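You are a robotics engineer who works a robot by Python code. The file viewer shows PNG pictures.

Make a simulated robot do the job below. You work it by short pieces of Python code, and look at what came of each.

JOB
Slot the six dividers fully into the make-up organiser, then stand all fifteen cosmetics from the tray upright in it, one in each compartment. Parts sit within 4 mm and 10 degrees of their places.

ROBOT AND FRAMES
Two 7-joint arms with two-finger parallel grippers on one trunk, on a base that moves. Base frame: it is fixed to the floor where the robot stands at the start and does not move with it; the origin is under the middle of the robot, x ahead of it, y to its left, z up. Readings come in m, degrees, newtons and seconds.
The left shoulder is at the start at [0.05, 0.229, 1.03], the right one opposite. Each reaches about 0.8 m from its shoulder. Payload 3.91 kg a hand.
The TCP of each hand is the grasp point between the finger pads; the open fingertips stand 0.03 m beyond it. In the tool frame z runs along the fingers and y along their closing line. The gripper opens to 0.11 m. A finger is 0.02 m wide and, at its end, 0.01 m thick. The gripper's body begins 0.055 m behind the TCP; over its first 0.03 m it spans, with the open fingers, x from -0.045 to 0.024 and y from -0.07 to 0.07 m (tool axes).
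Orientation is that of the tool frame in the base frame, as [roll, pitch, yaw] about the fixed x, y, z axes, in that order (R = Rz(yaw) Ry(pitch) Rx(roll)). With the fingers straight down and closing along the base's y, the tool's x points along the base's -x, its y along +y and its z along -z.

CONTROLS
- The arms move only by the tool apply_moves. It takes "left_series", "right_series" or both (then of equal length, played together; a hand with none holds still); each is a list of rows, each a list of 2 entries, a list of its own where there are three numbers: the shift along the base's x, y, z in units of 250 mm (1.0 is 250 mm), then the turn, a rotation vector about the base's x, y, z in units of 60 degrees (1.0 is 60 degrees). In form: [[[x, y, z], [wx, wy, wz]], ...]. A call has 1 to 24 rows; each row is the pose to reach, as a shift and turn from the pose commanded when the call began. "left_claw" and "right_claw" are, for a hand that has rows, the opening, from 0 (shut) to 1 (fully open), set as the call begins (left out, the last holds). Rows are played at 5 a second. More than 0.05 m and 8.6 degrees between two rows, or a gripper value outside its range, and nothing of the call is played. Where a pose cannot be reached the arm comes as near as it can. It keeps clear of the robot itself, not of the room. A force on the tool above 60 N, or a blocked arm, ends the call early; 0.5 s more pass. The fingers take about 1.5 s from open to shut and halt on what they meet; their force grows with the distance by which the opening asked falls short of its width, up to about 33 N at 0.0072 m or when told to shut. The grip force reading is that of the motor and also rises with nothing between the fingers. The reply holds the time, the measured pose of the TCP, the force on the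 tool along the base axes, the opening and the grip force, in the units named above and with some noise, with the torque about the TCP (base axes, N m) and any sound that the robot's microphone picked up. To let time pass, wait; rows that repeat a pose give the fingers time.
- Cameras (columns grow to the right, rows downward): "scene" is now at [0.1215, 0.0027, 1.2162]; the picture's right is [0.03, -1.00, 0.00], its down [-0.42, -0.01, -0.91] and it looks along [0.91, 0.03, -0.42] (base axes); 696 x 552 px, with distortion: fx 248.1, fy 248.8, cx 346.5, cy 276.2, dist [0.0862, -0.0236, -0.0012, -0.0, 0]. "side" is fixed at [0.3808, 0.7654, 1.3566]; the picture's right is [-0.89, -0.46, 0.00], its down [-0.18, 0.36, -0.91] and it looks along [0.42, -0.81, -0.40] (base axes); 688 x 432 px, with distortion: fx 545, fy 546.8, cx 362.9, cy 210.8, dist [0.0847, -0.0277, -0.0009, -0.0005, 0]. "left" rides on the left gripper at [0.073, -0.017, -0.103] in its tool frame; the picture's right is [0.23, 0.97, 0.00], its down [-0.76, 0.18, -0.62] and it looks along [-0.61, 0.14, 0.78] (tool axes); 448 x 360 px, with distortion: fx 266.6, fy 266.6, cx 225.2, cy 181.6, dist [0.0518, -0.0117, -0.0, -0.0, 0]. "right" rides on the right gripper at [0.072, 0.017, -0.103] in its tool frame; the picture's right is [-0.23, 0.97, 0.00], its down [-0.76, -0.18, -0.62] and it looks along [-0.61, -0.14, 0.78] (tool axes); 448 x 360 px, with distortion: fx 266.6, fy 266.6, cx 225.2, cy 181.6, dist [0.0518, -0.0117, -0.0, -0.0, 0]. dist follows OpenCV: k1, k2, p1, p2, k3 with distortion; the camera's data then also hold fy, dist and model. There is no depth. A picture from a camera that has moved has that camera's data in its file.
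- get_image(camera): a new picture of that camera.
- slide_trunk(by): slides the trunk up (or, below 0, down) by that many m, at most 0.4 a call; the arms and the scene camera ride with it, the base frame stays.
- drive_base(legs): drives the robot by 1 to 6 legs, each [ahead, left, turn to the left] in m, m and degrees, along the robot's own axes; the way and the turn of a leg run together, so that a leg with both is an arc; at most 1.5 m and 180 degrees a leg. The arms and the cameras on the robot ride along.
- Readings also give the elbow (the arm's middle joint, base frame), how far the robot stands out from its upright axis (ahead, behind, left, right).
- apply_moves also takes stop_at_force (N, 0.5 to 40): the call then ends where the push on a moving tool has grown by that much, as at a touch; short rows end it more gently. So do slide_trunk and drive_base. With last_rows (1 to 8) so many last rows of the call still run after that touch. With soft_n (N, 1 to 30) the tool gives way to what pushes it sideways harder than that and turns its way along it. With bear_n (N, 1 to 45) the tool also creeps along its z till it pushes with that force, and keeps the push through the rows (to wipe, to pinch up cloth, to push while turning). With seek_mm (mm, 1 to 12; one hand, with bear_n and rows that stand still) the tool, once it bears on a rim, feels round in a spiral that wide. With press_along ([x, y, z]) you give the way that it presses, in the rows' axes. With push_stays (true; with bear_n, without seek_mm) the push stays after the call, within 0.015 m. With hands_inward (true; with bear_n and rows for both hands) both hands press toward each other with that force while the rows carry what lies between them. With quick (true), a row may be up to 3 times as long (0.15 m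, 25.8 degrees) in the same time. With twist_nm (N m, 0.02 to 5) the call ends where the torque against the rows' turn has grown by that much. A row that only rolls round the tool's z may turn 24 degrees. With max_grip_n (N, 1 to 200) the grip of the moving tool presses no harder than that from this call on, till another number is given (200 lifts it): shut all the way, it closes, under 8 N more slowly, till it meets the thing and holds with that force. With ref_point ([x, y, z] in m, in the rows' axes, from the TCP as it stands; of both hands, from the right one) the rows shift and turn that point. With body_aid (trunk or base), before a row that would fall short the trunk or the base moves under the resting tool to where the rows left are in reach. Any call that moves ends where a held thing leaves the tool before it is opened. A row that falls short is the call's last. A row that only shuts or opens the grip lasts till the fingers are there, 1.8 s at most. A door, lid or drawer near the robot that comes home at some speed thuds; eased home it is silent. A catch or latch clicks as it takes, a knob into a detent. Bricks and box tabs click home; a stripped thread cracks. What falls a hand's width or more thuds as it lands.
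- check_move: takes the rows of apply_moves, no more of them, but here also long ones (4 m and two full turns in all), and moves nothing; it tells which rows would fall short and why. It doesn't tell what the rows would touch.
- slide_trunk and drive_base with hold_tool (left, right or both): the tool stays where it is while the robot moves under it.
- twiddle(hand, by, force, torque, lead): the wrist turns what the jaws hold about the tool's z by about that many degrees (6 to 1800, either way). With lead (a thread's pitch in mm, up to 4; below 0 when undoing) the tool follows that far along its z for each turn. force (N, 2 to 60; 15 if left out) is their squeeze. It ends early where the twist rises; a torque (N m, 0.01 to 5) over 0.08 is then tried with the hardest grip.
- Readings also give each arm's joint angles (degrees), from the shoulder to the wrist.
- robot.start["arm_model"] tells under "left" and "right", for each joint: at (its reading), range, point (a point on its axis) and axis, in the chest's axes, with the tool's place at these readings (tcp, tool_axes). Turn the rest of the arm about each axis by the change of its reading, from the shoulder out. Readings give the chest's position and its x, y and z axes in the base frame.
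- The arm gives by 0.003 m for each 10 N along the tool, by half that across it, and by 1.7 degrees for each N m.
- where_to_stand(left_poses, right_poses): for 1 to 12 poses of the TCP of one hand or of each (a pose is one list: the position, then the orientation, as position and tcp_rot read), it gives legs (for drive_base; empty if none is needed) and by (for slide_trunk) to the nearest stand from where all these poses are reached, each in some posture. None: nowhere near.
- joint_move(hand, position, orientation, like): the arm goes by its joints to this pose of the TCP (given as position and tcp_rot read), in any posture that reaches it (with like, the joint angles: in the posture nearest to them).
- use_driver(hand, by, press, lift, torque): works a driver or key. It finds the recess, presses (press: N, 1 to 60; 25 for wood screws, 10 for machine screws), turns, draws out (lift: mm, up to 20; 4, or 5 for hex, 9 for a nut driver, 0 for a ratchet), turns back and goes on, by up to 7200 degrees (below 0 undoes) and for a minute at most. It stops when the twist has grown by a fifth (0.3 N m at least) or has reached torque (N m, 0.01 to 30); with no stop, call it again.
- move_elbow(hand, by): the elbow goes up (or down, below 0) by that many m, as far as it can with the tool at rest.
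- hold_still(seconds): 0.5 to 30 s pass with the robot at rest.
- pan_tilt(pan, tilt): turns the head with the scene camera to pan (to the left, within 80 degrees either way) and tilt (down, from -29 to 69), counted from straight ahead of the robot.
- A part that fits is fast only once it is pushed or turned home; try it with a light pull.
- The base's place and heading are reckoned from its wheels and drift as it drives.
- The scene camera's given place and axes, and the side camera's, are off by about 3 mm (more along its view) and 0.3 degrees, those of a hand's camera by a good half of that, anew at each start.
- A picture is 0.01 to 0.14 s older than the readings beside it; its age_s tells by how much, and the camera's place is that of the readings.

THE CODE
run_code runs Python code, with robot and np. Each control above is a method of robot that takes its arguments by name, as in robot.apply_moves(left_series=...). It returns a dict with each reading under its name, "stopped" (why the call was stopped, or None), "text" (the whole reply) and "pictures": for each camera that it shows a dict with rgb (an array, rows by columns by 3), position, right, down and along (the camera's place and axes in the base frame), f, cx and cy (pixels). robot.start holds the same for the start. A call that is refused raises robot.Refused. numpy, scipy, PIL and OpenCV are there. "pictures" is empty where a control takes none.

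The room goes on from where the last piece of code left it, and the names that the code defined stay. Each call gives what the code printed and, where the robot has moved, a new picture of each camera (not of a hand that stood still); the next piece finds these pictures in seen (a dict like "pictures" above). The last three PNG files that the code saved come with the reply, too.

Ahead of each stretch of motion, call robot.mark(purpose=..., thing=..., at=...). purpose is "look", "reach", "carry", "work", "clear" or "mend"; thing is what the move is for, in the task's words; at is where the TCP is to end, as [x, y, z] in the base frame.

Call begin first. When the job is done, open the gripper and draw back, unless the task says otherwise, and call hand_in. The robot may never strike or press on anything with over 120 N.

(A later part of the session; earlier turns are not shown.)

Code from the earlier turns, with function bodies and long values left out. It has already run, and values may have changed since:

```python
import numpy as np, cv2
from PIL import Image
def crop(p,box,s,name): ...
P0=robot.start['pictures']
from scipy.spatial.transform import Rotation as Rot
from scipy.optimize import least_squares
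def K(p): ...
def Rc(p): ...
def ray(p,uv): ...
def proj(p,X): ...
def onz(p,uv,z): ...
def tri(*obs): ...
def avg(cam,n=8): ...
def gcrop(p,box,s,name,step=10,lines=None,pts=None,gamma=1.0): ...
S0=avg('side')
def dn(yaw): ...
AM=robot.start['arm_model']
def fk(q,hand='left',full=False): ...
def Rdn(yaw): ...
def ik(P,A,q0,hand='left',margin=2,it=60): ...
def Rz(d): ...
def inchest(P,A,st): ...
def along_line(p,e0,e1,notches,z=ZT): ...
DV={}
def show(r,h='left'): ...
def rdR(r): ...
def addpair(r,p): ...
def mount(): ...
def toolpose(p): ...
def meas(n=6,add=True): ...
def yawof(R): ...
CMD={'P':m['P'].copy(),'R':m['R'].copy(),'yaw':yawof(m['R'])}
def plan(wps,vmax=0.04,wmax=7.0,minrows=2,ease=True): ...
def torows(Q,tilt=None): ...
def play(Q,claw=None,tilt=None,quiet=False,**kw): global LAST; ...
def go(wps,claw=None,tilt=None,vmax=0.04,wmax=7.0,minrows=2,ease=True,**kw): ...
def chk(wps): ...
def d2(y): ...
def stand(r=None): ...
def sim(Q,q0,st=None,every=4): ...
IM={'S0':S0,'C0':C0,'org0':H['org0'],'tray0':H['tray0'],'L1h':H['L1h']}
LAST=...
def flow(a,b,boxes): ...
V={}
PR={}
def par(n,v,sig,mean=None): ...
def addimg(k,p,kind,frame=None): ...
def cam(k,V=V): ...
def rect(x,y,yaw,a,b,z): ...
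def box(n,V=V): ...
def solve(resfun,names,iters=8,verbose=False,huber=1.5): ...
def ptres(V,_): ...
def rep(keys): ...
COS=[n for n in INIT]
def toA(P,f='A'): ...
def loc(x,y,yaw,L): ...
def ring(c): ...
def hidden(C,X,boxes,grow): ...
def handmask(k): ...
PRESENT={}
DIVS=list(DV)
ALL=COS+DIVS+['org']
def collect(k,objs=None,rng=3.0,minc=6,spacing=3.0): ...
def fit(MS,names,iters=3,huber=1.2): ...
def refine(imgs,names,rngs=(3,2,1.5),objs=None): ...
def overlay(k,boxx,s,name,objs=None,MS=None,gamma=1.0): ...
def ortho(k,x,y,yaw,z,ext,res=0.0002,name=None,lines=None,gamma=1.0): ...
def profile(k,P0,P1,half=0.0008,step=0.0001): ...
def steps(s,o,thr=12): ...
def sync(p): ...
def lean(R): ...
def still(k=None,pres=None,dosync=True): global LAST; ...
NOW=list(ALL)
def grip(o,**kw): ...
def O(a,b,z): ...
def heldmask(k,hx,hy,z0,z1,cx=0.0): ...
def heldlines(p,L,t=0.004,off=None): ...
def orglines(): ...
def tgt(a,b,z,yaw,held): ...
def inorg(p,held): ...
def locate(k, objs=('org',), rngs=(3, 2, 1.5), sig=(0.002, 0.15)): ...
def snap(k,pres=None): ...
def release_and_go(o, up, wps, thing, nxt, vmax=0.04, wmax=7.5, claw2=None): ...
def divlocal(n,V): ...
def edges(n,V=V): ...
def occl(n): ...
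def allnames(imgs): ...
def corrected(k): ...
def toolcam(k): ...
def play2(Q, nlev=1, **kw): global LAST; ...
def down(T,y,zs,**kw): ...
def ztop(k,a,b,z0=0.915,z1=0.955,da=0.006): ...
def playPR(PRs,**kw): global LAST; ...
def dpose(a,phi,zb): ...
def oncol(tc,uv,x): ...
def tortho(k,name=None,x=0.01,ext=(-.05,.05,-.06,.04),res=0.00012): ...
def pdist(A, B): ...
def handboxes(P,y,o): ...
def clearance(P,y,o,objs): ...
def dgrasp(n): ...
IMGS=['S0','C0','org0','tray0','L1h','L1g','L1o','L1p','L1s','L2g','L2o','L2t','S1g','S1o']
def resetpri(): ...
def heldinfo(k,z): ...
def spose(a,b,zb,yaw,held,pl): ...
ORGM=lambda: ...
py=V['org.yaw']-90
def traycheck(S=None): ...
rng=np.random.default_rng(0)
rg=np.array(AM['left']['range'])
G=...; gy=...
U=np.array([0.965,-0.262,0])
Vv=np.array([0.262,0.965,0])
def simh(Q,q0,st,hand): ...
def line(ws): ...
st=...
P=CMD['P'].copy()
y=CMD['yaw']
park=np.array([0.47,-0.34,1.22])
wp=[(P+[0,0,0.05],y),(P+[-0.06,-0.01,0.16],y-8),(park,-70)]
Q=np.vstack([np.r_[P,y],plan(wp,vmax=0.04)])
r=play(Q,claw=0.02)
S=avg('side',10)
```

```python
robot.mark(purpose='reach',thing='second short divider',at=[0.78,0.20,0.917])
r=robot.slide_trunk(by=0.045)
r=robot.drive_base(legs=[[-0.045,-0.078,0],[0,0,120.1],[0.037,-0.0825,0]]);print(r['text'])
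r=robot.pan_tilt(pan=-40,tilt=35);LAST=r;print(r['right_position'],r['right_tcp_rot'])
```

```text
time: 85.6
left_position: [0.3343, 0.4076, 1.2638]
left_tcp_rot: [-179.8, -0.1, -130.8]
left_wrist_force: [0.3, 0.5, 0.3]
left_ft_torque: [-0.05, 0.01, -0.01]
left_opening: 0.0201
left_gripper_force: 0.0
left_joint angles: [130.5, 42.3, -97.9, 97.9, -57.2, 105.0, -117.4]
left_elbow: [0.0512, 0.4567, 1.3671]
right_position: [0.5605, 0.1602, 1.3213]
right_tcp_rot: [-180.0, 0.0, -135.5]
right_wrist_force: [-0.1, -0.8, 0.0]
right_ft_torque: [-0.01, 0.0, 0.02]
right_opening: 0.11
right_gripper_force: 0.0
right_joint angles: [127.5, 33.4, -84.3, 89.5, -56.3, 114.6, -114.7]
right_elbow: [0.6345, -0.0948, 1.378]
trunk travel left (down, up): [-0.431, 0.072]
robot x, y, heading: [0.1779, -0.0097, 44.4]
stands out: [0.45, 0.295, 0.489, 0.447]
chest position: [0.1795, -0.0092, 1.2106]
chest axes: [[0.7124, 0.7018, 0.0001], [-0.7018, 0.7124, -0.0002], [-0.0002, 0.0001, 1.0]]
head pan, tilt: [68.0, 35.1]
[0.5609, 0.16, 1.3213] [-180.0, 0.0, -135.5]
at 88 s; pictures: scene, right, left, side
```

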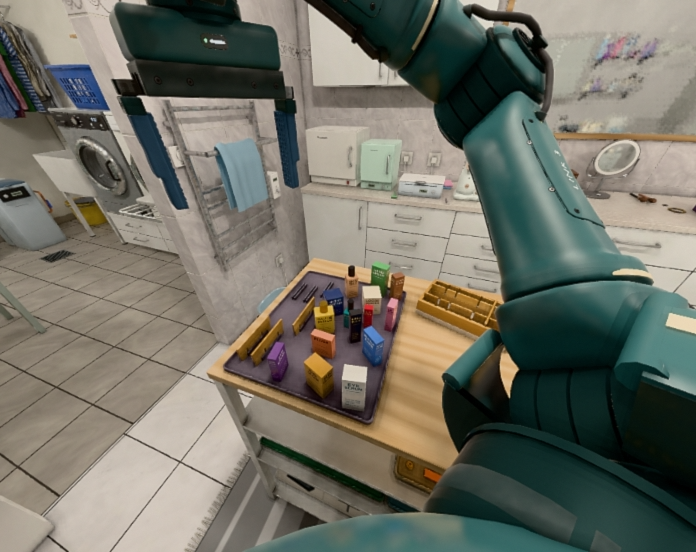

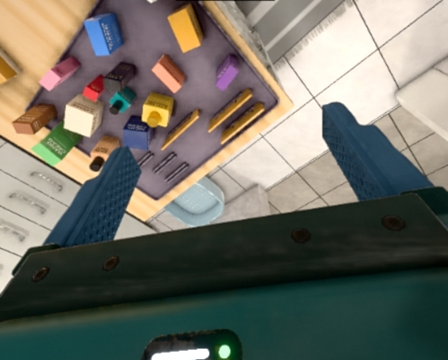

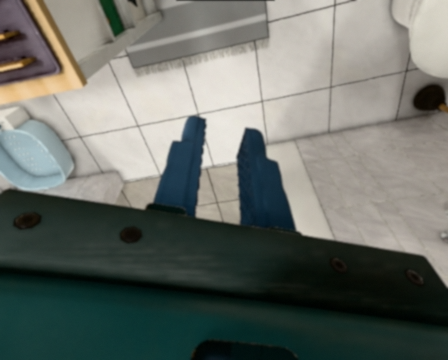

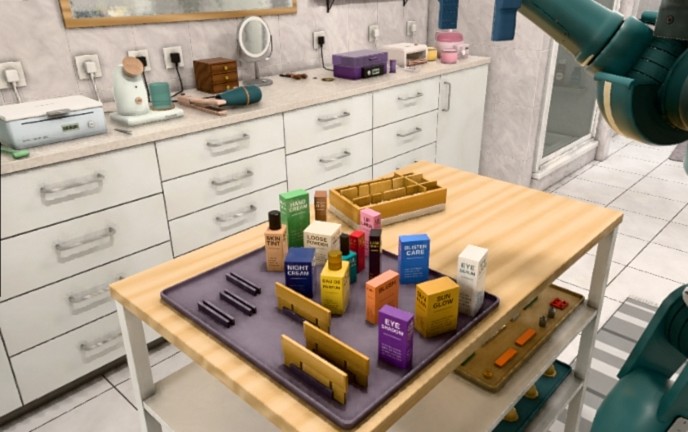

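```python
# cache masks of the left-hand pictures, then move over to the right hand
for k in IM:
    if IM[k]['kind']=='hand': IM[k]['_M']=handmask(k);IM[k]['frame']='B';IM[k]['he']='he'
for i,s in enumerate([.02,.02,np.radians(2.0)]): par('B%d'%i,0,s)
for i,s in enumerate([.0018]*3+[np.radians(.18)]*3): par('heR%d'%i,0,s)
def show(r,h='right'):
    print('t',r['time'],'stop',(r['stopped'] or '')[:60],'| pos',np.array(r[h+'_position']),'rot',r[h+'_tcp_rot'],'F',r[h+'_wrist_force'],'T',r[h+'_ft_torque'],'open',r[h+'_opening'],'gf',r[h+'_gripper_force'],'q',np.round(r[h+'_joint angles']).astype(int),'elb z',r[h+'_elbow'][2])
    for l in r['text'].split('\n'):
        if any(w in l.lower() for w in ('sound','heard','click','thud','short','micro')): print('   >>',l)
PAIRS=[]
def rdR(r): return Rot.from_euler('xyz',r['right_tcp_rot'],degrees=True).as_matrix()
def addpair(r,p):
    R=rdR(r);P=np.array(r['right_position']); PAIRS.append((R.T@(p['position']-P),R.T@Rc(p).T))
addpair(robot.start,P0['right']);pr=avg('right',8);addpair(LAST,pr)
for a,b in PAIRS: print(a,Rot.from_matrix(b).as_euler('xyz',degrees=True))
MT=np.array([0.0725,0.017,-0.1033]);MR=Rot.from_matrix([b for a,b in PAIRS]).mean().as_matrix()
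def mount(): return MT,MR
def meas(n=6,add=True):
    p=avg('right',n);addpair(LAST,p);p['P'],p['R']=toolpose(p);p['open']=LAST['right_opening'];p['he']='heR';return p
def cam(k,V=V):
    p=IM[k]; kk='S0' if p['kind']=='side2' else k
    d=np.array([V['%s_c%d'%(kk,i)] for i in range(6)])
    if p['kind']=='hand': d=d+np.array([V['%s%d'%(p['he'],i)] for i in range(6)])
    if '_R' not in p: U_,_,W=np.linalg.svd(Rc(p).T); p['_R']=U_@W
    R=p['_R']; pos=p['position']+R@d[:3]; R=R@cv2.Rodrigues(d[3:])[0]
    f=p['frame']
    if f:
        c,s=np.cos(V[f+'2']),np.sin(V[f+'2']);Z=np.array([[c,-s,0],[s,c,0],[0,0,1]]);o=np.array([0.18,0,0])
        pos=Z@(pos-o)+o+[V[f+'0'],V[f+'1'],0];R=Z@R
    q=dict(p);q.update(position=pos,right=R[:,0],down=R[:,1],along=R[:,2]);return q
def TC():
    d=np.array([V['heR%d'%i] for i in range(6)]);R=MR@cv2.Rodrigues(d[3:])[0];q=dict(pr);q.update(position=MT+MR@d[:3],right=R[:,0],down=R[:,1],along=R[:,2]);return q
def hull(M,L): cv2.fillConvexPoly(M,cv2.convexHull(proj(TC(),np.array(L)).astype(np.int32)),1)
def handmask(k):
    p=IM[k]
    if '_M' in p: return p['_M']
    M=np.zeros((360,448),np.uint8)
    cv2.fillPoly(M,[np.array([(0,254),(435,184),(448,184),(448,360),(0,360)])],1);M[:3]=1
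    for s in(1,-1):
        o=p['open']/2;hull(M,[(x,s*(o+y),z) for x in(-.011,.011) for y,z in[(0,.031),(.011,.031),(.016,.002),(0,-.05),(.018,-.05)]])
    if 'mask' in p: M|=p['mask']
    return cv2.dilate(M,np.ones((9,9),np.uint8))
def heldmask(k,hx,hy,z0,z1,cx=0.0):
    M=np.zeros((360,448),np.uint8);hull(M,[(np.clip(cx+x,-0.2,0.068),y,z) for x in(-hx,hx) for y in(-hy,hy) for z in(z0,z1)]);IM[k]['mask']=M
def stand(r=None):
    r=r or LAST;c=r['chest position'];return (c[0],c[1],r['robot x, y, heading'][2],c[2])
p=meas(8);addimg('R0',p,'hand');PRESENT['R0']=list(NOW)
CMD.update(P=(p['P']+np.array(LAST['right_position']))/2,R=p['R'].copy(),yaw=yawof(p['R']));print(CMD)
overlay('R0',(0,0,300,230),4.3,'a.png')
```

```text
[ 0.0725  0.0161 -0.1023] [-38.3406   0.1639 103.1838]
[ 0.0725  0.0171 -0.1028] [-38.5787   0.0639 103.0269]
{'P': array([0.561 , 0.1601, 1.3211]), 'R': array([[-0.7123, -0.7019,  0.0022],
       [-0.7019,  0.7123,  0.0003],
       [-0.0018, -0.0013, -1.    ]]), 'yaw': np.float64(44.57825833351542)}
at 88 s; pictures: a.png
```

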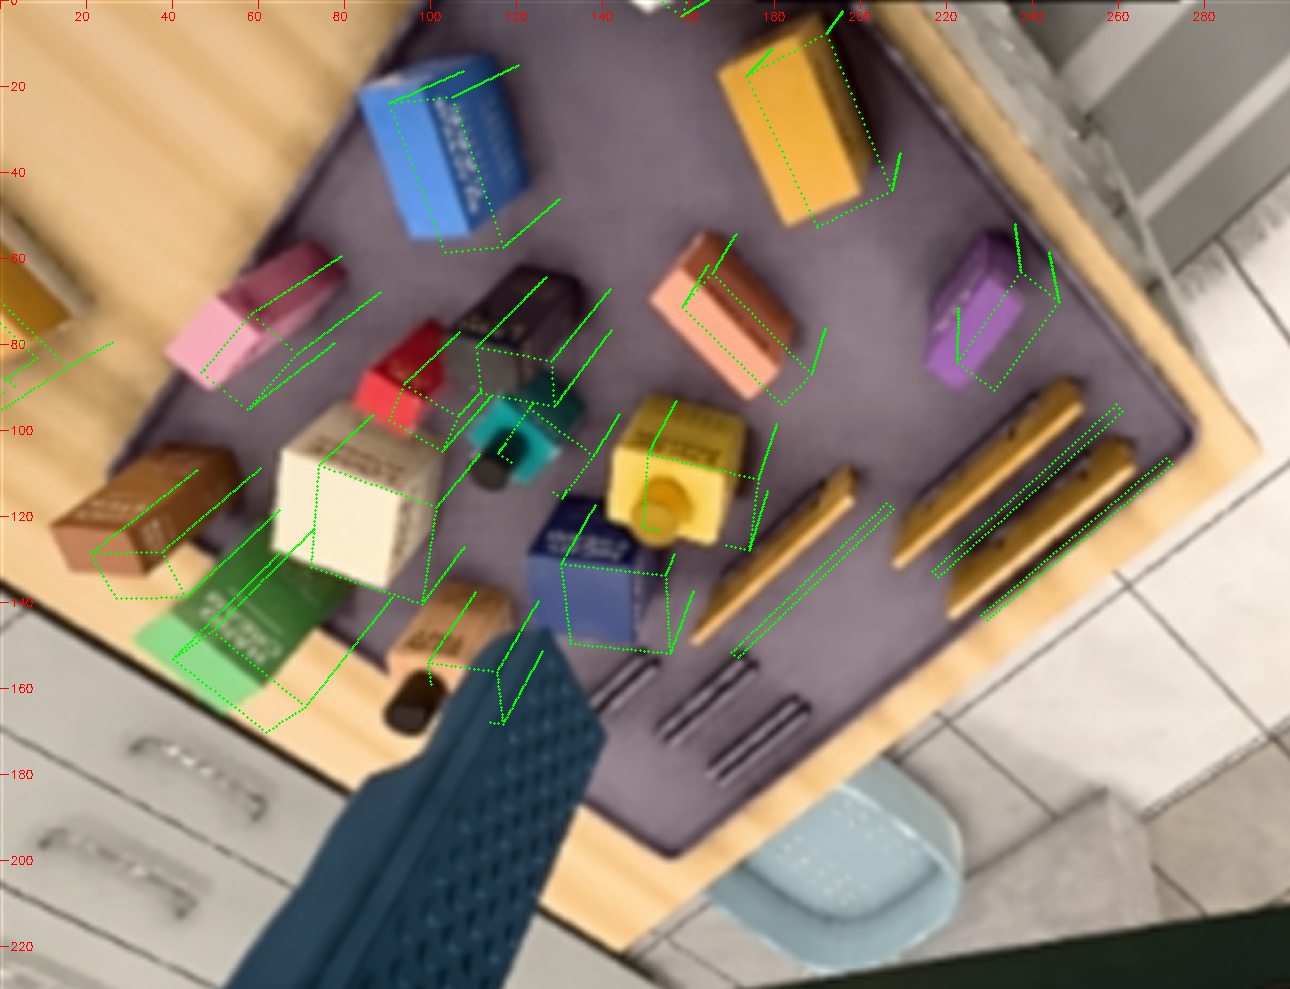

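```python
pts={'powder':[(66,105.1),(92.1,114.4),(89.3,136.3),(63.3,127.2)],'sun':[(167.2,17.2),(185.3,7.7),(200,44.7),(183.3,52.6)],'blister':[(83.7,22.8),(97.9,22.1),(109.8,54.4),(96,55.6)]}
c=cam('R0');src=np.array([[V[n+'.x'],V[n+'.y']] for n in pts]);dst=np.array([onz(c,pts[n],V[n+'.z']).mean(0)[:2] for n in pts]);print(dst-src)
def ap(t,X): return (np.array(X)-[.18,0])@Rz(np.degrees(t[2]))[:2,:2].T+[.18,0]+t[:2]
t=least_squares(lambda t:(ap(t,src)-dst).ravel(),np.zeros(3)).x;print(t,ap(t,src)-dst)
def moveframe(t):
    for n in COS+DIVS+['org']:
        x,y=ap(t,[V[n+'.x'],V[n+'.y']]);par(n+'.x',x,.03);par(n+'.y',y,.03);par(n+'.yaw',V[n+'.yaw']+np.degrees(t[2]),10)
    for f in'AB':
        tt=Rz(np.degrees(t[2]))[:2,:2]@[V[f+'0'],V[f+'1']]+t[:2]
        par(f+'0',tt[0],.02);par(f+'1',tt[1],.02);par(f+'2',V[f+'2']+t[2],np.radians(2))
moveframe(t)
for n in('S2','S3','S4'):
    A_,B_=DV[n];cc=toA((A_+B_)/2+[0.002,-0.004,0]);V[n+'.x'],V[n+'.y']=cc[:2]
    PR[n+'.yaw']=(V['L2.yaw']+(0 if n=='S3' else -180),0.5);V[n+'.yaw']=PR[n+'.yaw'][0]
def fit(MS,names,iters=3,huber=1.2):
    keys=list(MS);cache={}
    def dep(name,k,n):
        h=name.split('.')[0]
        if '.' in name:
            if h=='dv' or h=='sl': return n in DIVS or n=='org' or '@' in n
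            return h==n or (h=='org' and '@' in n) or h==n.split('#')[0]
        if name=='ztray': return n in COS
        if name.startswith('he'): return IM[k]['kind']=='hand' and IM[k]['he']==name[:-1]
        if '_c' in name: return name.rsplit('_c',1)[0]==('S0' if IM[k]['kind']=='side2' else k)
        return IM[k]['frame']==name[0]
    def rf(V,name):
        cs={};es={};out=[]
        for k,n in keys:
            if name is not None and not dep(name,k,n): out.append(cache[k,n]);continue
            if k not in cs: cs[k]=cam(k,V)
            if n not in es: es[n]=edges(n,V)
            idx,ts,u,nr,wt=MS[k,n];E=es[n];X=E[idx,0]+(E[idx,1]-E[idx,0])*ts[:,None]
            r=((proj(cs[k],X)-u)*nr).sum(1)*wt;out.append(r)
            if name is None: cache[k,n]=r
        return np.concatenate(out)
    return solve(rf,names,iters,huber=huber)
C1=avg('scene',8);addimg('C1',C1,'fixed');PRESENT['C1']=list(NOW)
M=np.zeros((552,696),np.uint8);M[:,492:]=1;M[330:,440:]=1;C1['mask']=M
q,MS=locate('R0',[n for n in COS],rngs=(3,2))
overlay('R0',(0,0,300,230),4.3,'a.png',MS=MS);overlay('C1',(215,250,505,430),4.4,'b.png')
```

```text
[[ 0.0006 -0.0166]
 [ 0.0057 -0.0092]
 [ 0.0032 -0.0102]]
[ 0.002   0.0042 -0.0305] [[ 0.0015  0.0001]
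 [-0.0003  0.0007]
 [-0.0012 -0.0008]]
R0 n 396 med 0.22 dP [-1.73  2.08  2.57] dR [-0.1  -0.13 -0.12]
at 88 s; pictures: a.png, b.png
```

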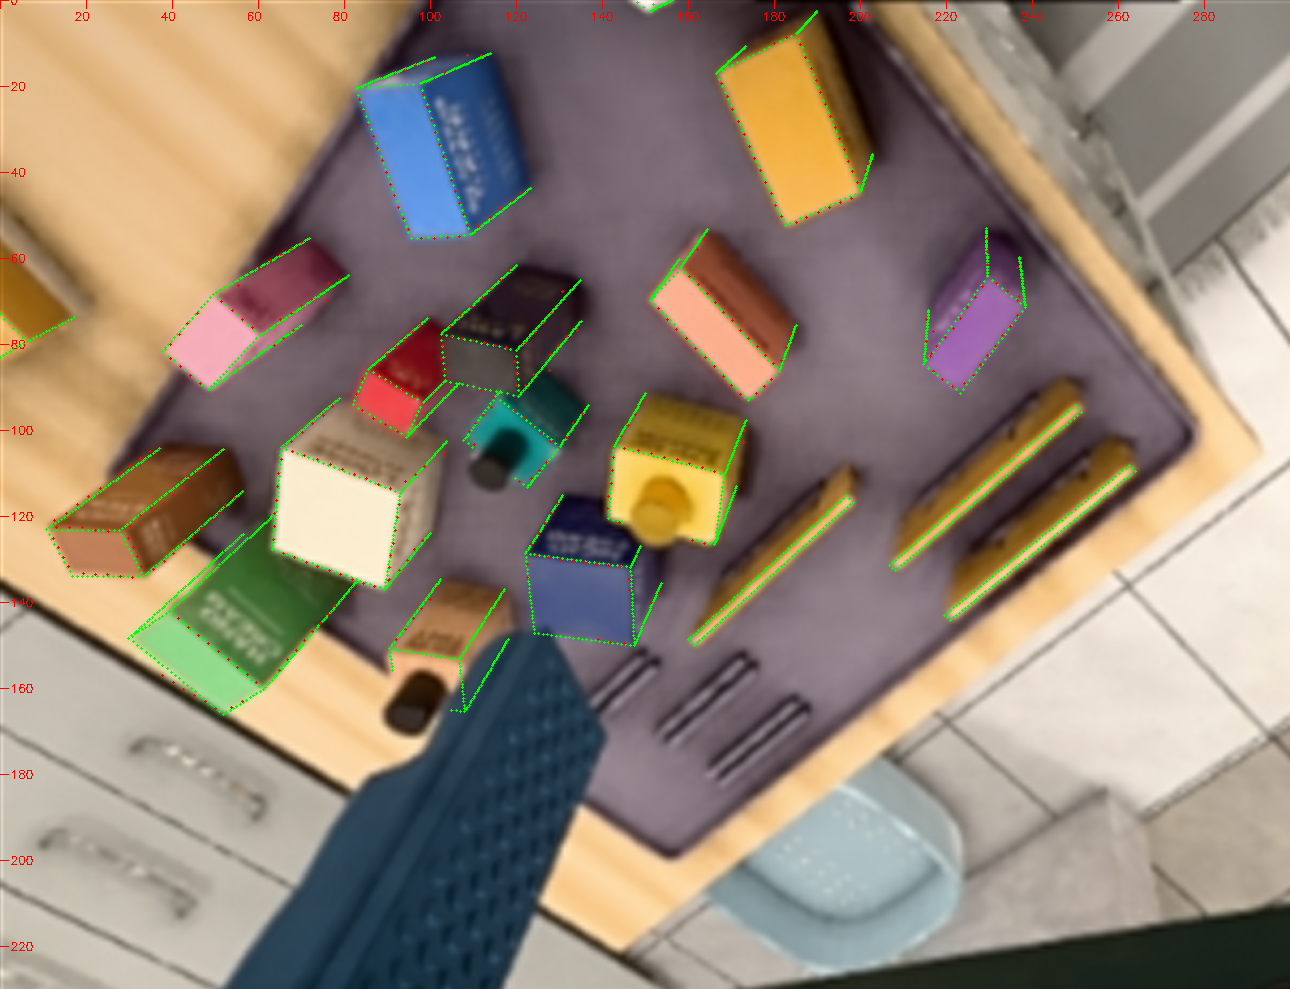

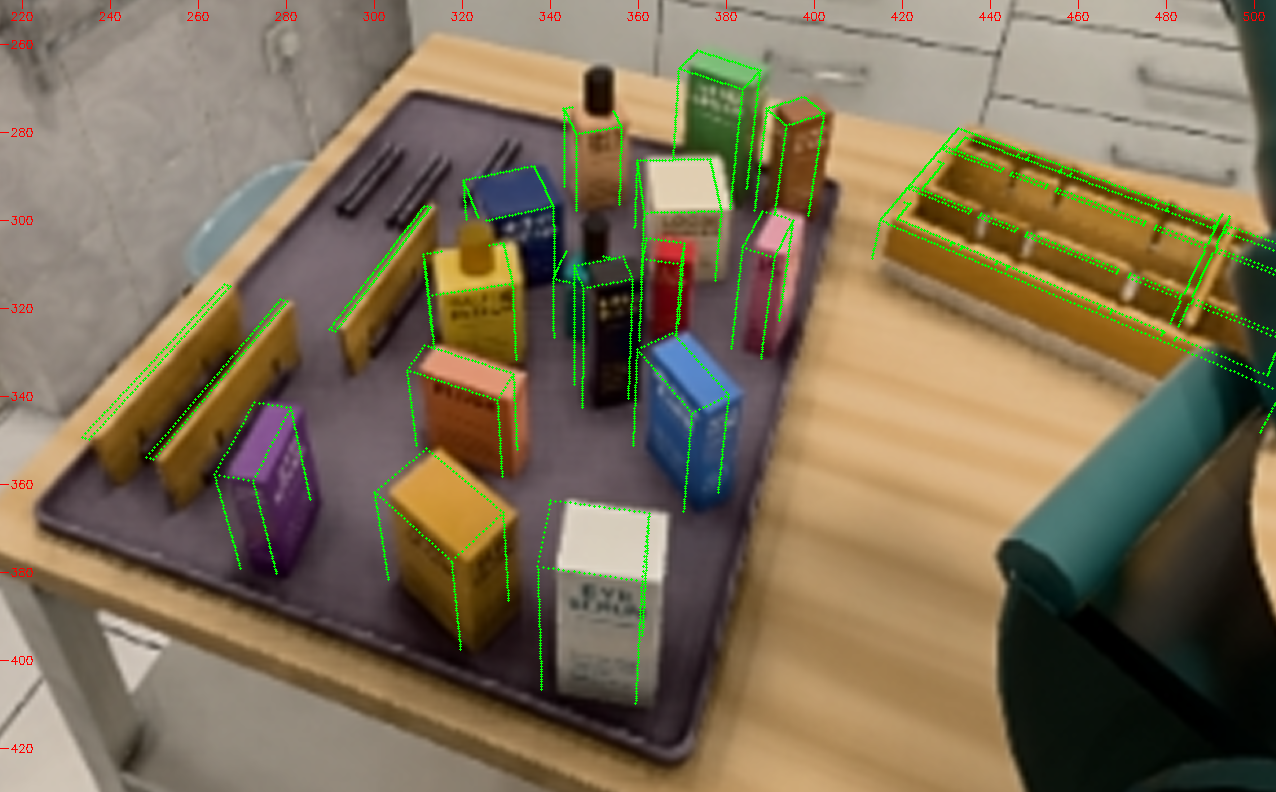

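```python
V['C1_c0']=-0.007
q,MS=locate('C1',COS,rngs=(3,2),sig=(0.006,0.4))
for i in range(6): PR['C1_c%d'%i]=(0,[.004,.004,.005][i] if i<3 else np.radians(.35))
IMGS=['S0','C0','org0','tray0','L1h','L1g','L1o','L1s','L2g','L2o','S1g','S1o','R0','C1']
resetpri();sd,MS=refine(IMGS,allnames(IMGS),rngs=(2,1.5))
rep(['he','A','B','R0_','C1_','C0_','org.','S2.','S3.','S4.'])
def torows(Q,tilt=None):
    R0=CMD['R'];y0=CMD['yaw'];rows=[];n=len(Q)
    E0=Rot.from_matrix(Rdn(y0).T@R0).as_rotvec();E1=np.zeros(3) if tilt is None else np.radians(tilt)
    for i,w in enumerate(Q):
        a=(i+1)/n;R=Rdn(w[3])@Rot.from_rotvec((1-a)*E0+a*E1).as_matrix()
        rows.append([((w[:3]-CMD['P'])/0.25).tolist(),(Rot.from_matrix(R@R0.T).as_rotvec(degrees=True)/60).tolist()])
    return rows,R
def play(Q,claw=None,tilt=None,quiet=False,**kw):
    global LAST
    Q=np.array(Q)
    while len(Q):
        n=len(Q) if len(Q)<=24 else int(np.ceil(len(Q)/np.ceil(len(Q)/24)))
        if abs(Q[n-1,3]-CMD['yaw'])>175: n=int(np.ceil(n/2))
        part,Q=Q[:n],Q[n:];rows,R=torows(part,tilt);a=dict(right_series=rows,**kw)
        if claw is not None: a['right_claw']=float(claw/0.11)
        r=robot.apply_moves(**a);LAST=r
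        CMD.update(P=part[-1,:3].copy(),R=R,yaw=part[-1,3])
        err=np.linalg.norm(np.array(r['right_position'])-CMD['P'])
        if not quiet or r['stopped']: show(r)
        if r['stopped']: CMD['P']=np.array(r['right_position']);return r
        if err>0.012: raise RuntimeError('fell short by %.3f: %s'%(err,r['text'][:400]))
    return r
def playPR(PRs,**kw):
    global LAST
    rows=[[((P-CMD['P'])/0.25).tolist(),(Rot.from_matrix(R@CMD['R'].T).as_rotvec(degrees=True)/60).tolist()] for P,R in PRs]
    r=robot.apply_moves(right_series=rows,**kw);LAST=r;show(r)
    CMD.update(P=PRs[-1][0].copy(),R=PRs[-1][1],yaw=CMD['yaw']+(yawof(PRs[-1][1])-CMD['yaw']+180)%360-180)
    if r['stopped']: CMD['P'][2]=r['right_position'][2]
    return r
def simok(wps,verbose=True,q0=None):
    qq,e,z,mg=simh(plan(wps),q0 if q0 is not None else LAST['right_joint angles'],stand(),'right')
    if verbose: print('sim end',np.round(qq),'err %.4f'%e,'elbow z %.2f'%z,'margin',np.round(mg))
    return e<0.002 and z>1.06
def chk(wps):
    Q=plan(wps)
    if len(Q)>24: Q=Q[np.round(np.linspace(0,len(Q)-1,24)).astype(int)]
    t=robot.check_move(right_series=torows(Q)[0])['text'];print(len(Q),t);return 'every row' in t
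def dgrasp(n,y0=-16): return np.array([V[n+'.x'],V[n+'.y'],V['dv.z']+0.008]),(V[n+'.yaw']-y0+90)%180-90+y0
G,gy=dgrasp('S2');print(G,gy)
wp=[([0.70,0.18,1.17],10),(G+[0,0,0.10],gy)]
assert simok(wp) and chk(wp)
robot.mark(purpose='reach',thing='second short divider',at=G.tolist())
r=go(wp,claw=0.024)
p=snap('S2h');q,MS=locate('S2h',['S2','S3','S4','parfum','night','tint','nail'],rngs=(4,3,2))
overlay('S2h',(0,0,448,250),3,'a.png',MS=MS)
```

```text
Traceback (most recent call last):
  File "code60", line 3, in <module>
    q,MS=locate('C1',COS,rngs=(3,2),sig=(0.006,0.4))
         ~~~~~~^^^^^^^^^^^^^^^^^^^^^^^^^^^^^^^^^^^^^
  File "code31", line 8, in locate
    c=cam(k);V2=dict(V);V2.update({n:0 for n in names});c0=cam(k,V2)
                                                           ~~~^^^^^^
  File "code58", line 26, in cam
    R=p['_R']; pos=p['position']+R@d[:3]; R=R@cv2.Rodrigues(d[3:])[0]
                                              ~~~~~~~~~~~~~^^^^^^^
cv2.error: OpenCV(4.12.0) /io/opencv/modules/calib3d/src/calibration_base.cpp:151: error: (-210:Unsupported format or combination of formats) The matrices must have 32f or 64f data type in function 'Rodrigues'
at 88 s; pictures: none, as the robot has not moved
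```

```python
def corrected(k):
    names=['%s_c%d'%(k,i) for i in range(6)];c=cam(k);V2=dict(V);V2.update({n:0.0 for n in names});c0=cam(k,V2)
    dR=Rc(c).T@Rc(c0);p=IM[k];return dict(P=c['position']+dR@(p['P']-c0['position']),R=dR@p['R'])
def locate(k,objs=('org',),rngs=(3,2,1.5),sig=(0.002,0.1)):
    names=['%s_c%d'%(k,i) for i in range(6)]
    for i,n in enumerate(names): PR[n]=(0,sig[0] if i<3 else np.radians(sig[1]))
    for rg in rngs:
        MS=collect(k,list(objs),rng=rg);sd,res=fit(MS,names,iters=2)
    q=corrected(k);p=IM[k]
    print(k,'n',len(res),'med %.2f'%(np.median(np.abs(res))*.6),'dP',np.round((q['P']-p['P'])*1000,2),'dR',np.round(Rot.from_matrix(q['R']@p['R'].T).as_rotvec(degrees=True),2))
    return q,MS
for i in range(6): PR['C1_c%d'%i]=(0,[.004,.004,.005][i] if i<3 else np.radians(.35))
IMGS=['S0','C0','org0','tray0','L1h','L1g','L1o','L1s','L2g','L2o','S1g','S1o','R0','C1']
resetpri();sd,MS=refine(IMGS,allnames(IMGS),rngs=(2,1.5))
rep(['he','A','B','R0_','C1_','C0_','org.','S2.','S3.','S4.'])
def torows(Q,tilt=None):
    R0=CMD['R'];y0=CMD['yaw'];rows=[];n=len(Q)
    E0=Rot.from_matrix(Rdn(y0).T@R0).as_rotvec();E1=np.zeros(3) if tilt is None else np.radians(tilt)
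    for i,w in enumerate(Q):
        a=(i+1)/n;R=Rdn(w[3])@Rot.from_rotvec((1-a)*E0+a*E1).as_matrix()
        rows.append([((w[:3]-CMD['P'])/0.25).tolist(),(Rot.from_matrix(R@R0.T).as_rotvec(degrees=True)/60).tolist()])
    return rows,R
def play(Q,claw=None,tilt=None,quiet=False,**kw):
    global LAST
    Q=np.array(Q)
    while len(Q):
        n=len(Q) if len(Q)<=24 else int(np.ceil(len(Q)/np.ceil(len(Q)/24)))
        if abs(Q[n-1,3]-CMD['yaw'])>175: n=int(np.ceil(n/2))
        part,Q=Q[:n],Q[n:];rows,R=torows(part,tilt);a=dict(right_series=rows,**kw)
        if claw is not None: a['right_claw']=float(claw/0.11)
        r=robot.apply_moves(**a);LAST=r
        CMD.update(P=part[-1,:3].copy(),R=R,yaw=part[-1,3])
        err=np.linalg.norm(np.array(r['right_position'])-CMD['P'])
        if not quiet or r['stopped']: show(r)
        if r['stopped']: CMD['P']=np.array(r['right_position']);return r
        if err>0.012: raise RuntimeError('fell short by %.3f: %s'%(err,r['text'][:400]))
    return r
def playPR(PRs,**kw):
    global LAST
    rows=[[((P-CMD['P'])/0.25).tolist(),(Rot.from_matrix(R@CMD['R'].T).as_rotvec(degrees=True)/60).tolist()] for P,R in PRs]
    r=robot.apply_moves(right_series=rows,**kw);LAST=r;show(r)
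    CMD.update(P=PRs[-1][0].copy(),R=PRs[-1][1],yaw=CMD['yaw']+(yawof(PRs[-1][1])-CMD['yaw']+180)%360-180)
    if r['stopped']: CMD['P'][2]=r['right_position'][2]
    return r
def simok(wps,verbose=True,q0=None):
    qq,e,z,mg=simh(plan(wps),q0 if q0 is not None else LAST['right_joint angles'],stand(),'right')
    if verbose: print('sim end',np.round(qq),'err %.4f'%e,'elbow z %.2f'%z,'margin',np.round(mg))
    return e<0.002 and z>1.06
def chk(wps):
    Q=plan(wps)
    if len(Q)>24: Q=Q[np.round(np.linspace(0,len(Q)-1,24)).astype(int)]
    t=robot.check_move(right_series=torows(Q)[0])['text'];print(len(Q),t);return 'every row' in t
def dgrasp(n,y0=-16): return np.array([V[n+'.x'],V[n+'.y'],V['dv.z']+0.008]),(V[n+'.yaw']-y0+90)%180-90+y0
G,gy=dgrasp('S2');print(G,gy)
wp=[([0.70,0.18,1.17],10),(G+[0,0,0.10],gy)]
assert simok(wp) and chk(wp)
robot.mark(purpose='reach',thing='second short divider',at=G.tolist())
r=go(wp,claw=0.024)
p=snap('S2h');q,MS=locate('S2h',['S2','S3','S4','parfum','night','tint','nail'],rngs=(4,3,2))
overlay('S2h',(0,0,448,250),3,'a.png',MS=MS)
```

```text
n 3504 median px 0.15746102540510726
he ['0.0017', '-0.0008', '0.0001', '-0.0002', '0.0007', '-0.0007', '-0.0001', '0.0005', '-0.0020', '-0.0001', '-0.0021', '-0.0018']
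A ['0.0032', '0.0034', '-0.0184']
B ['0.0032', '-0.0004', '-0.0280']
R0_ ['-0.0000', '0.0001', '-0.0003', '-0.0000', '-0.0003', '-0.0003']
C1_ ['-0.0040', '-0.0008', '0.0053', '-0.0034', '0.0008', '0.0004']
C0_ ['0.0002', '0.0012', '0.0008', '-0.0037', '0.0001', '-0.0015']
org. ['0.8451', '-0.2668', '57.0357', '0.2269', '0.1300', '0.9124', '0.0081', '0.8780', '0.0067']
S2. ['0.7891', '0.1871', '-16.1799']
S3. ['0.6949', '0.2561', '163.8201']
S4. ['0.7048', '0.2871', '-15.9568']
[0.7891 0.1871 0.9162] -16.179925485607612
sim end [  98.   39. -105.   69.  -81.   83.  -91.] err 0.0001 elbow z 1.24 margin [44. 58. 42. 54. 83.  2. 58.]
11 every row is in reach
t 90.5 stop  | pos [0.7897 0.1874 1.0157] rot [-179.8, -0.3, 163.9] F [-0.5, 0.5, 0.7] T [0.0, 0.0, 0.0] open 0.0238 gf 0.1 q [ 103   38 -115   69  -74   79  -92] elb z 1.264
S2h [0.7891 0.1874 1.0149] yaw -16.15 lean [0.38 0.19] cmd [0.7891 0.1871 1.0162] -16.18
S2h n 130 med 0.41 dP [1.35 1.22 0.9 ] dR [-0.08  0.02  0.02]
at 90 s; pictures: scene, right, side, a.png
```

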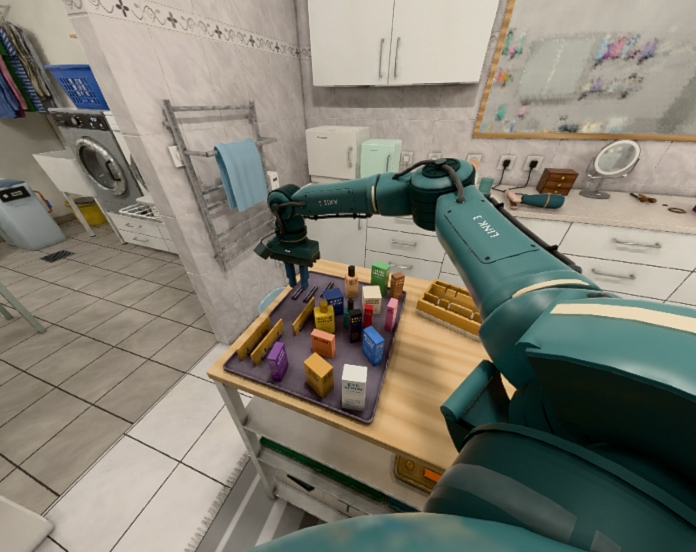

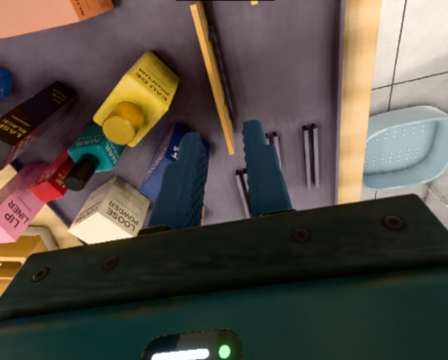

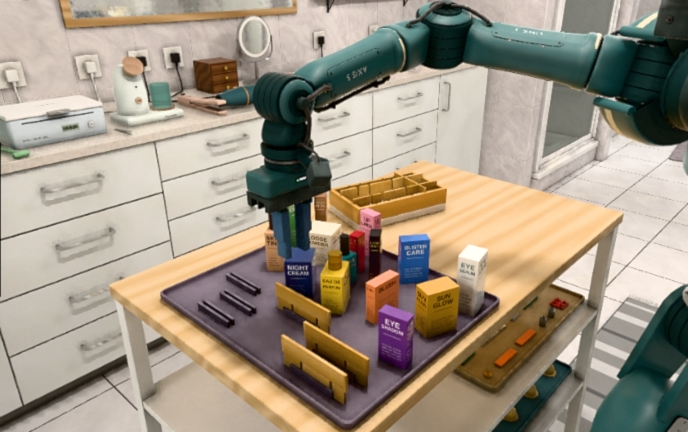

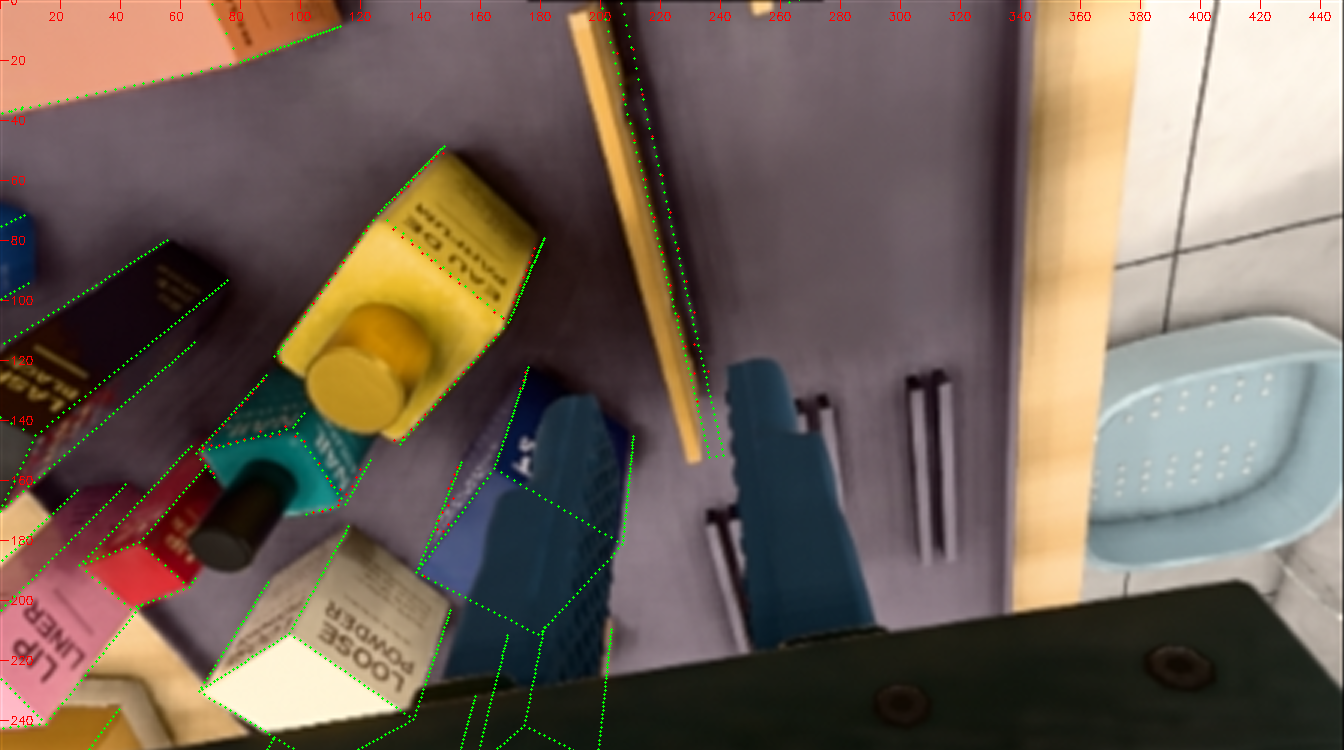

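```python
_collect0=collect
FAR={'S0','C0','C1','R0'}
def collect(k,objs=None,**kw):
    objs=objs or PRESENT.get(k,ALL)
    if k in FAR: objs=[o for o in objs if o not in DIVS and not o.endswith('@')]
    return _collect0(k,objs,**kw) if objs else {}
def setdiv(n,k,e0,e1):
    A_,B_=onz(cam(k),[e0,e1],V['dv.z']);c=(A_+B_)/2;d=B_-A_;y=np.degrees(np.arctan2(d[1],d[0]))
    y=(y-V[n+'.yaw']+90)%180-90+V[n+'.yaw'];print(n,c,np.linalg.norm(d),y);par(n+'.x',c[0],.003);par(n+'.y',c[1],.003);par(n+'.yaw',y,.7)
setdiv('S2','R0',(161.5,149),(198,115));setdiv('S3','R0',(208,131.5),(250.5,94.5));setdiv('S4','R0',(221,143),(262.5,108.5))
setdiv('S2','S2h',(191.5,5),(231.3,153.5))
IMGS=['S0','C0','org0','tray0','L1h','L1g','L1o','L1s','L2g','L2o','S1g','S1o','R0','C1','S2h']
resetpri();sd,MS=refine(IMGS,allnames(IMGS),rngs=(2.5,1.5))
rep(['heR','A','B','R0_','S2h_','org.','S2.','S3.','S4.','dv'])
overlay('S2h',(0,0,448,250),3,'a.png',MS=MS)
def toolcam(k): return dict(TC(),rgb=IM[k]['rgb'])
tortho('S2h','b.png')
```

```text
S2 [0.7866 0.1799 0.9082] 0.12007650340806489 -15.412816862552916
S3 [0.694  0.2478 0.9082] 0.11836530130618672 164.33040181979263
S4 [0.7042 0.2857 0.9082] 0.11691654198134899 -15.238772671220651
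S2 [0.7879 0.1793 0.9082] 0.11816051993973498 -15.533971719260279
n 3756 median px 0.1560539989163715
heR ['0.0007', '0.0001', '-0.0035', '-0.0001', '-0.0021', '-0.0014']
A ['0.0013', '0.0025', '-0.0171']
B ['0.0018', '-0.0012', '-0.0273']
R0_ ['-0.0002', '-0.0004', '-0.0001', '0.0005', '0.0001', '-0.0008']
S2h_ ['0.0003', '0.0004', '-0.0004', '-0.0005', '-0.0004', '0.0006']
org. ['0.8438', '-0.2672', '57.0851', '0.2269', '0.1299', '0.9123', '0.0081', '0.8778', '0.0067']
S2. ['0.7866', '0.1798', '-15.8532']
S3. ['0.6940', '0.2478', '164.3304']
S4. ['0.7042', '0.2857', '-15.2388']
dv ['0.9079', '0.0043', '0.2162', '0.1199', '0.0064', '0.9227']
at 90 s; pictures: a.png, b.png
```

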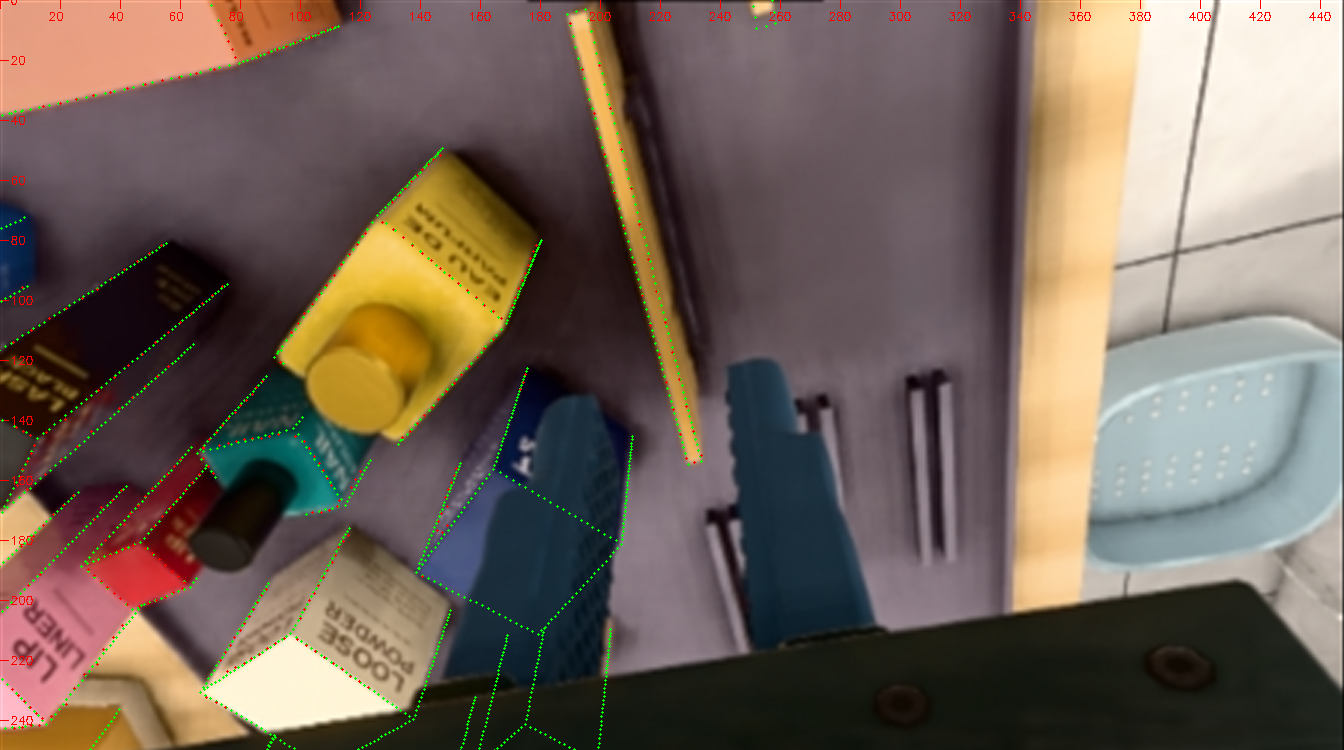

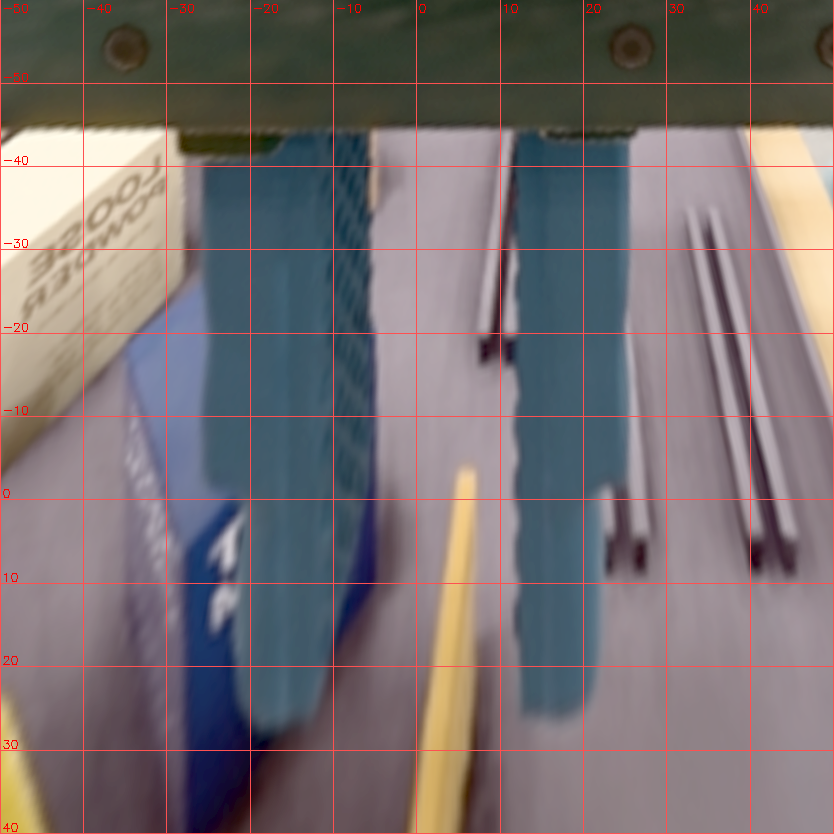

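```python
q=corrected('S2h');sync(q)
G,gy=dgrasp('S2');print(G,gy,clearance(G,gy,.024,[o for o in NOW if o!='S2']))
r=go([(G+[0,0,0.05],gy),(G,gy)],vmax=0.025)
p=snap('S2g');q,MS=locate('S2g',['S2','parfum','night'])
def intool(q,n): return q['R'].T@(np.array([V[n+'.x'],V[n+'.y'],V['dv.z']])-q['P'])
print('divider in tool',intool(q,'S2'),yawof(q['R'])-gy,lean(q['R']))
overlay('S2g',(0,0,330,250),3.9,'a.png',MS=MS)
```

```text
[0.7866 0.1798 0.9159] -15.853192562324097 [(7.3, 'parfum'), (35.7, 'night'), (37.2, 'S3')]
t 92.0 stop  | pos [0.7876 0.1781 0.9174] rot [179.5, -0.1, 163.9] F [1.3, 0.2, 0.5] T [0.02, 0.02, 0.01] open 0.0238 gf 0.0 q [  94   38 -118   69  -77   67  -92] elb z 1.2186
S2g [0.7879 0.1781 0.9172] yaw -16.18 lean [-0.3  -0.17] cmd [0.7866 0.1798 0.9159] -15.85
S2g n 70 med 0.19 dP [-0.55  0.56  0.65] dR [0.01 0.04 0.1 ]
divider in tool [0.0011 0.0009 0.0099] -0.23193922904697217 [-0.2953 -0.1299 -0.0003]
at 92 s; pictures: scene, right, side, a.png
```

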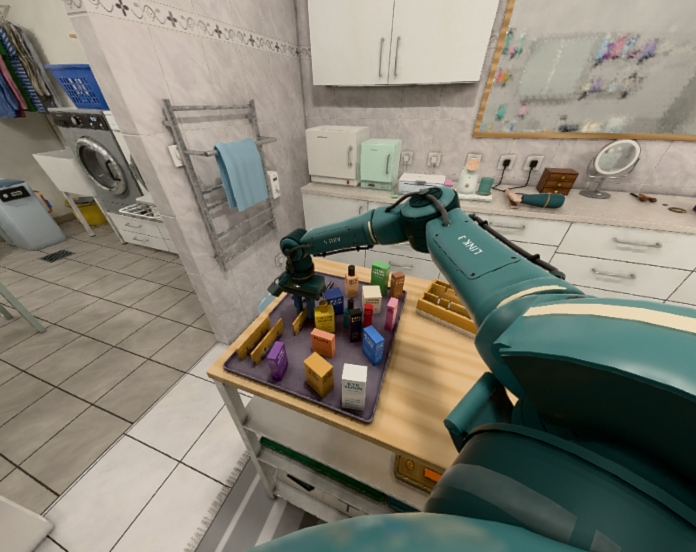

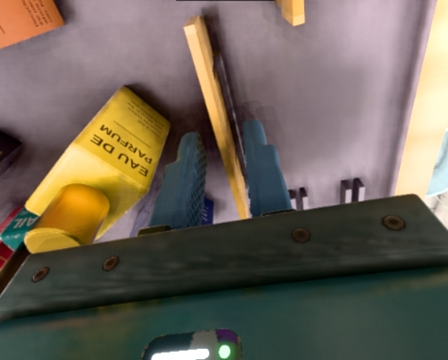

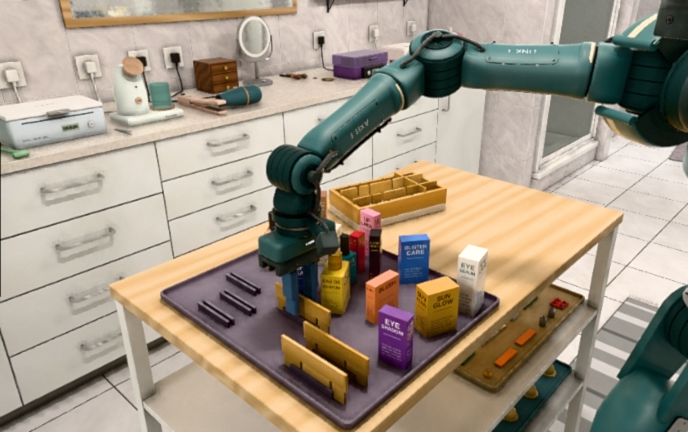

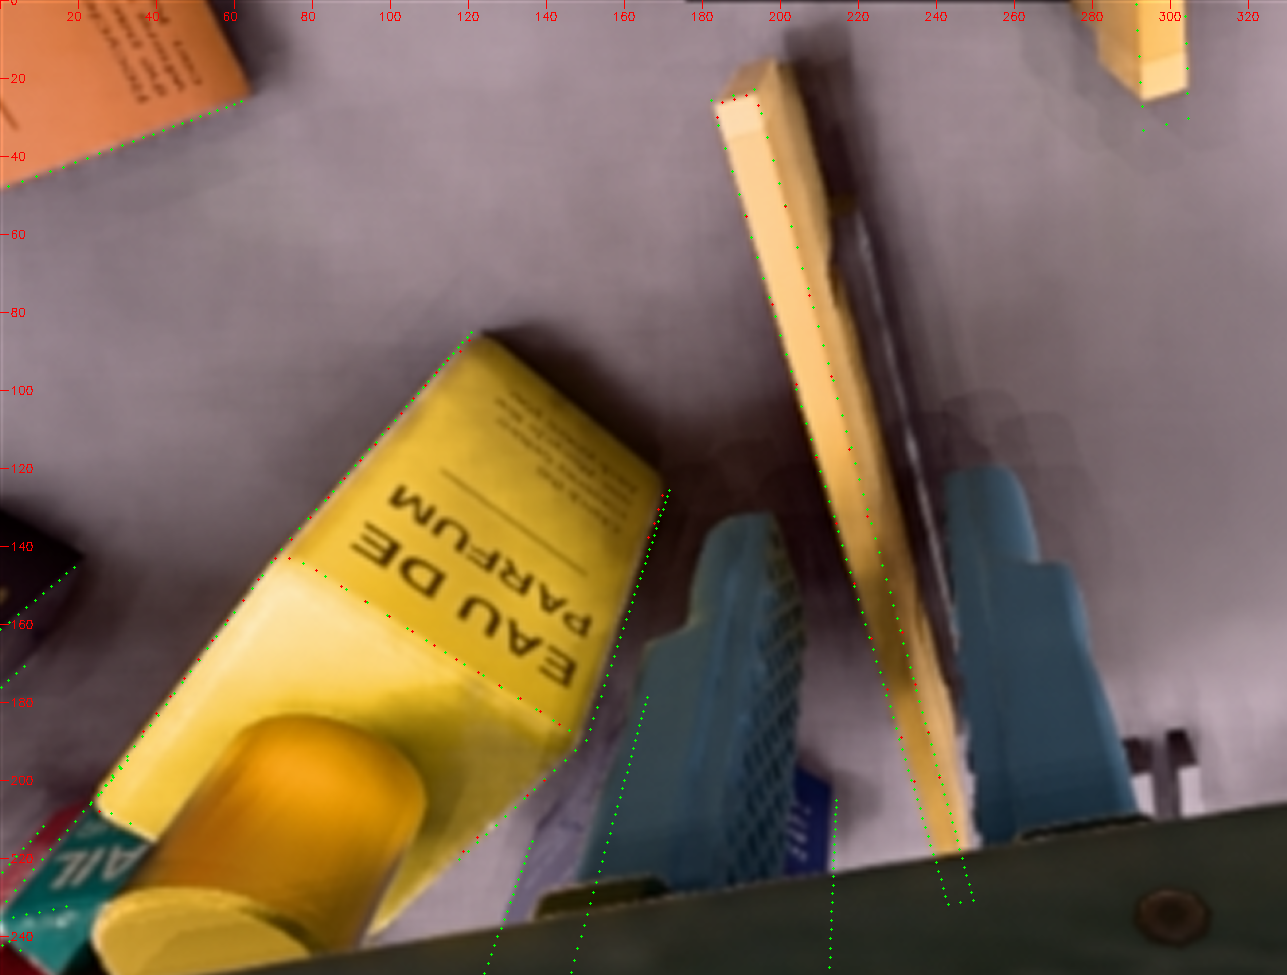

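```python
HELD=intool(q,'S2');HELD[1]=0;PL=lean(q['R'])*[0,1,0]
r=grip(0);sync(q);NOW.remove('S2')
G=CMD['P'].copy();py=V['org.yaw']-90;A_=V['sl.a2']
Hv=tgt(A_,0,0.987,py,HELD)
wp=[(G+[0,0,0.04],CMD['yaw']),(G+[0,-0.01,0.125],CMD['yaw']-2),([0.815,-0.03,1.06],-25),([0.83,-0.22,1.045],py+1),(Hv,py)]
assert simok(wp) and chk(wp)
robot.mark(purpose='carry',thing='second short divider',at=O(A_,0,0.932).tolist())
r=go(wp,vmax=0.035)
p=snap('S2o');heldmask('S2o',0.06,0.0025,0.008,0.055)
q,MS=locate('S2o',ORGM(),rngs=(4,3,2,1.5));print(inorg(q,HELD),lean(q['R']))
overlay('S2o',(0,0,448,250),3,'a.png',MS=MS)
```

```text
t 92.7 stop  | pos [0.7866 0.1799 0.9173] rot [179.6, 0.0, 164.1] F [1.2, 1.3, 0.3] T [0.11, -0.05, 0.06] open 0.0029 gf 33.3 q [  94   38 -118   69  -77   67  -92] elb z 1.2186
sim end [ 126.  107. -120.   84. -100.   94. -123.] err 0.0001 elbow z 1.16 margin [42. 40. 26. 51. 64. 14. 49.]
17 every row is in reach
t 97.0 stop  | pos [ 0.8306 -0.287   0.9854] rot [179.7, -0.1, 147.4] F [-0.4, 0.5, 0.5] T [0.0, 0.03, 0.0] open 0.0025 gf 33.4 q [ 123  107 -118   84  -99   93 -123] elb z 1.1629
S2o [ 0.8312 -0.2872  0.985 ] yaw -32.66 lean [-0.16 -0.04] cmd [ 0.832  -0.2874  0.987 ] -32.91
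S2o n 373 med 0.17 dP [-0.29  1.23  0.96] dR [-0.07 -0.06  0.07]
(array([-22.8221,   1.6457,   0.976 ]), np.float64(0.31809683752990736)) [-0.1378 -0.1234 -0.0001]
at 97 s; pictures: scene, right, side, a.png
```

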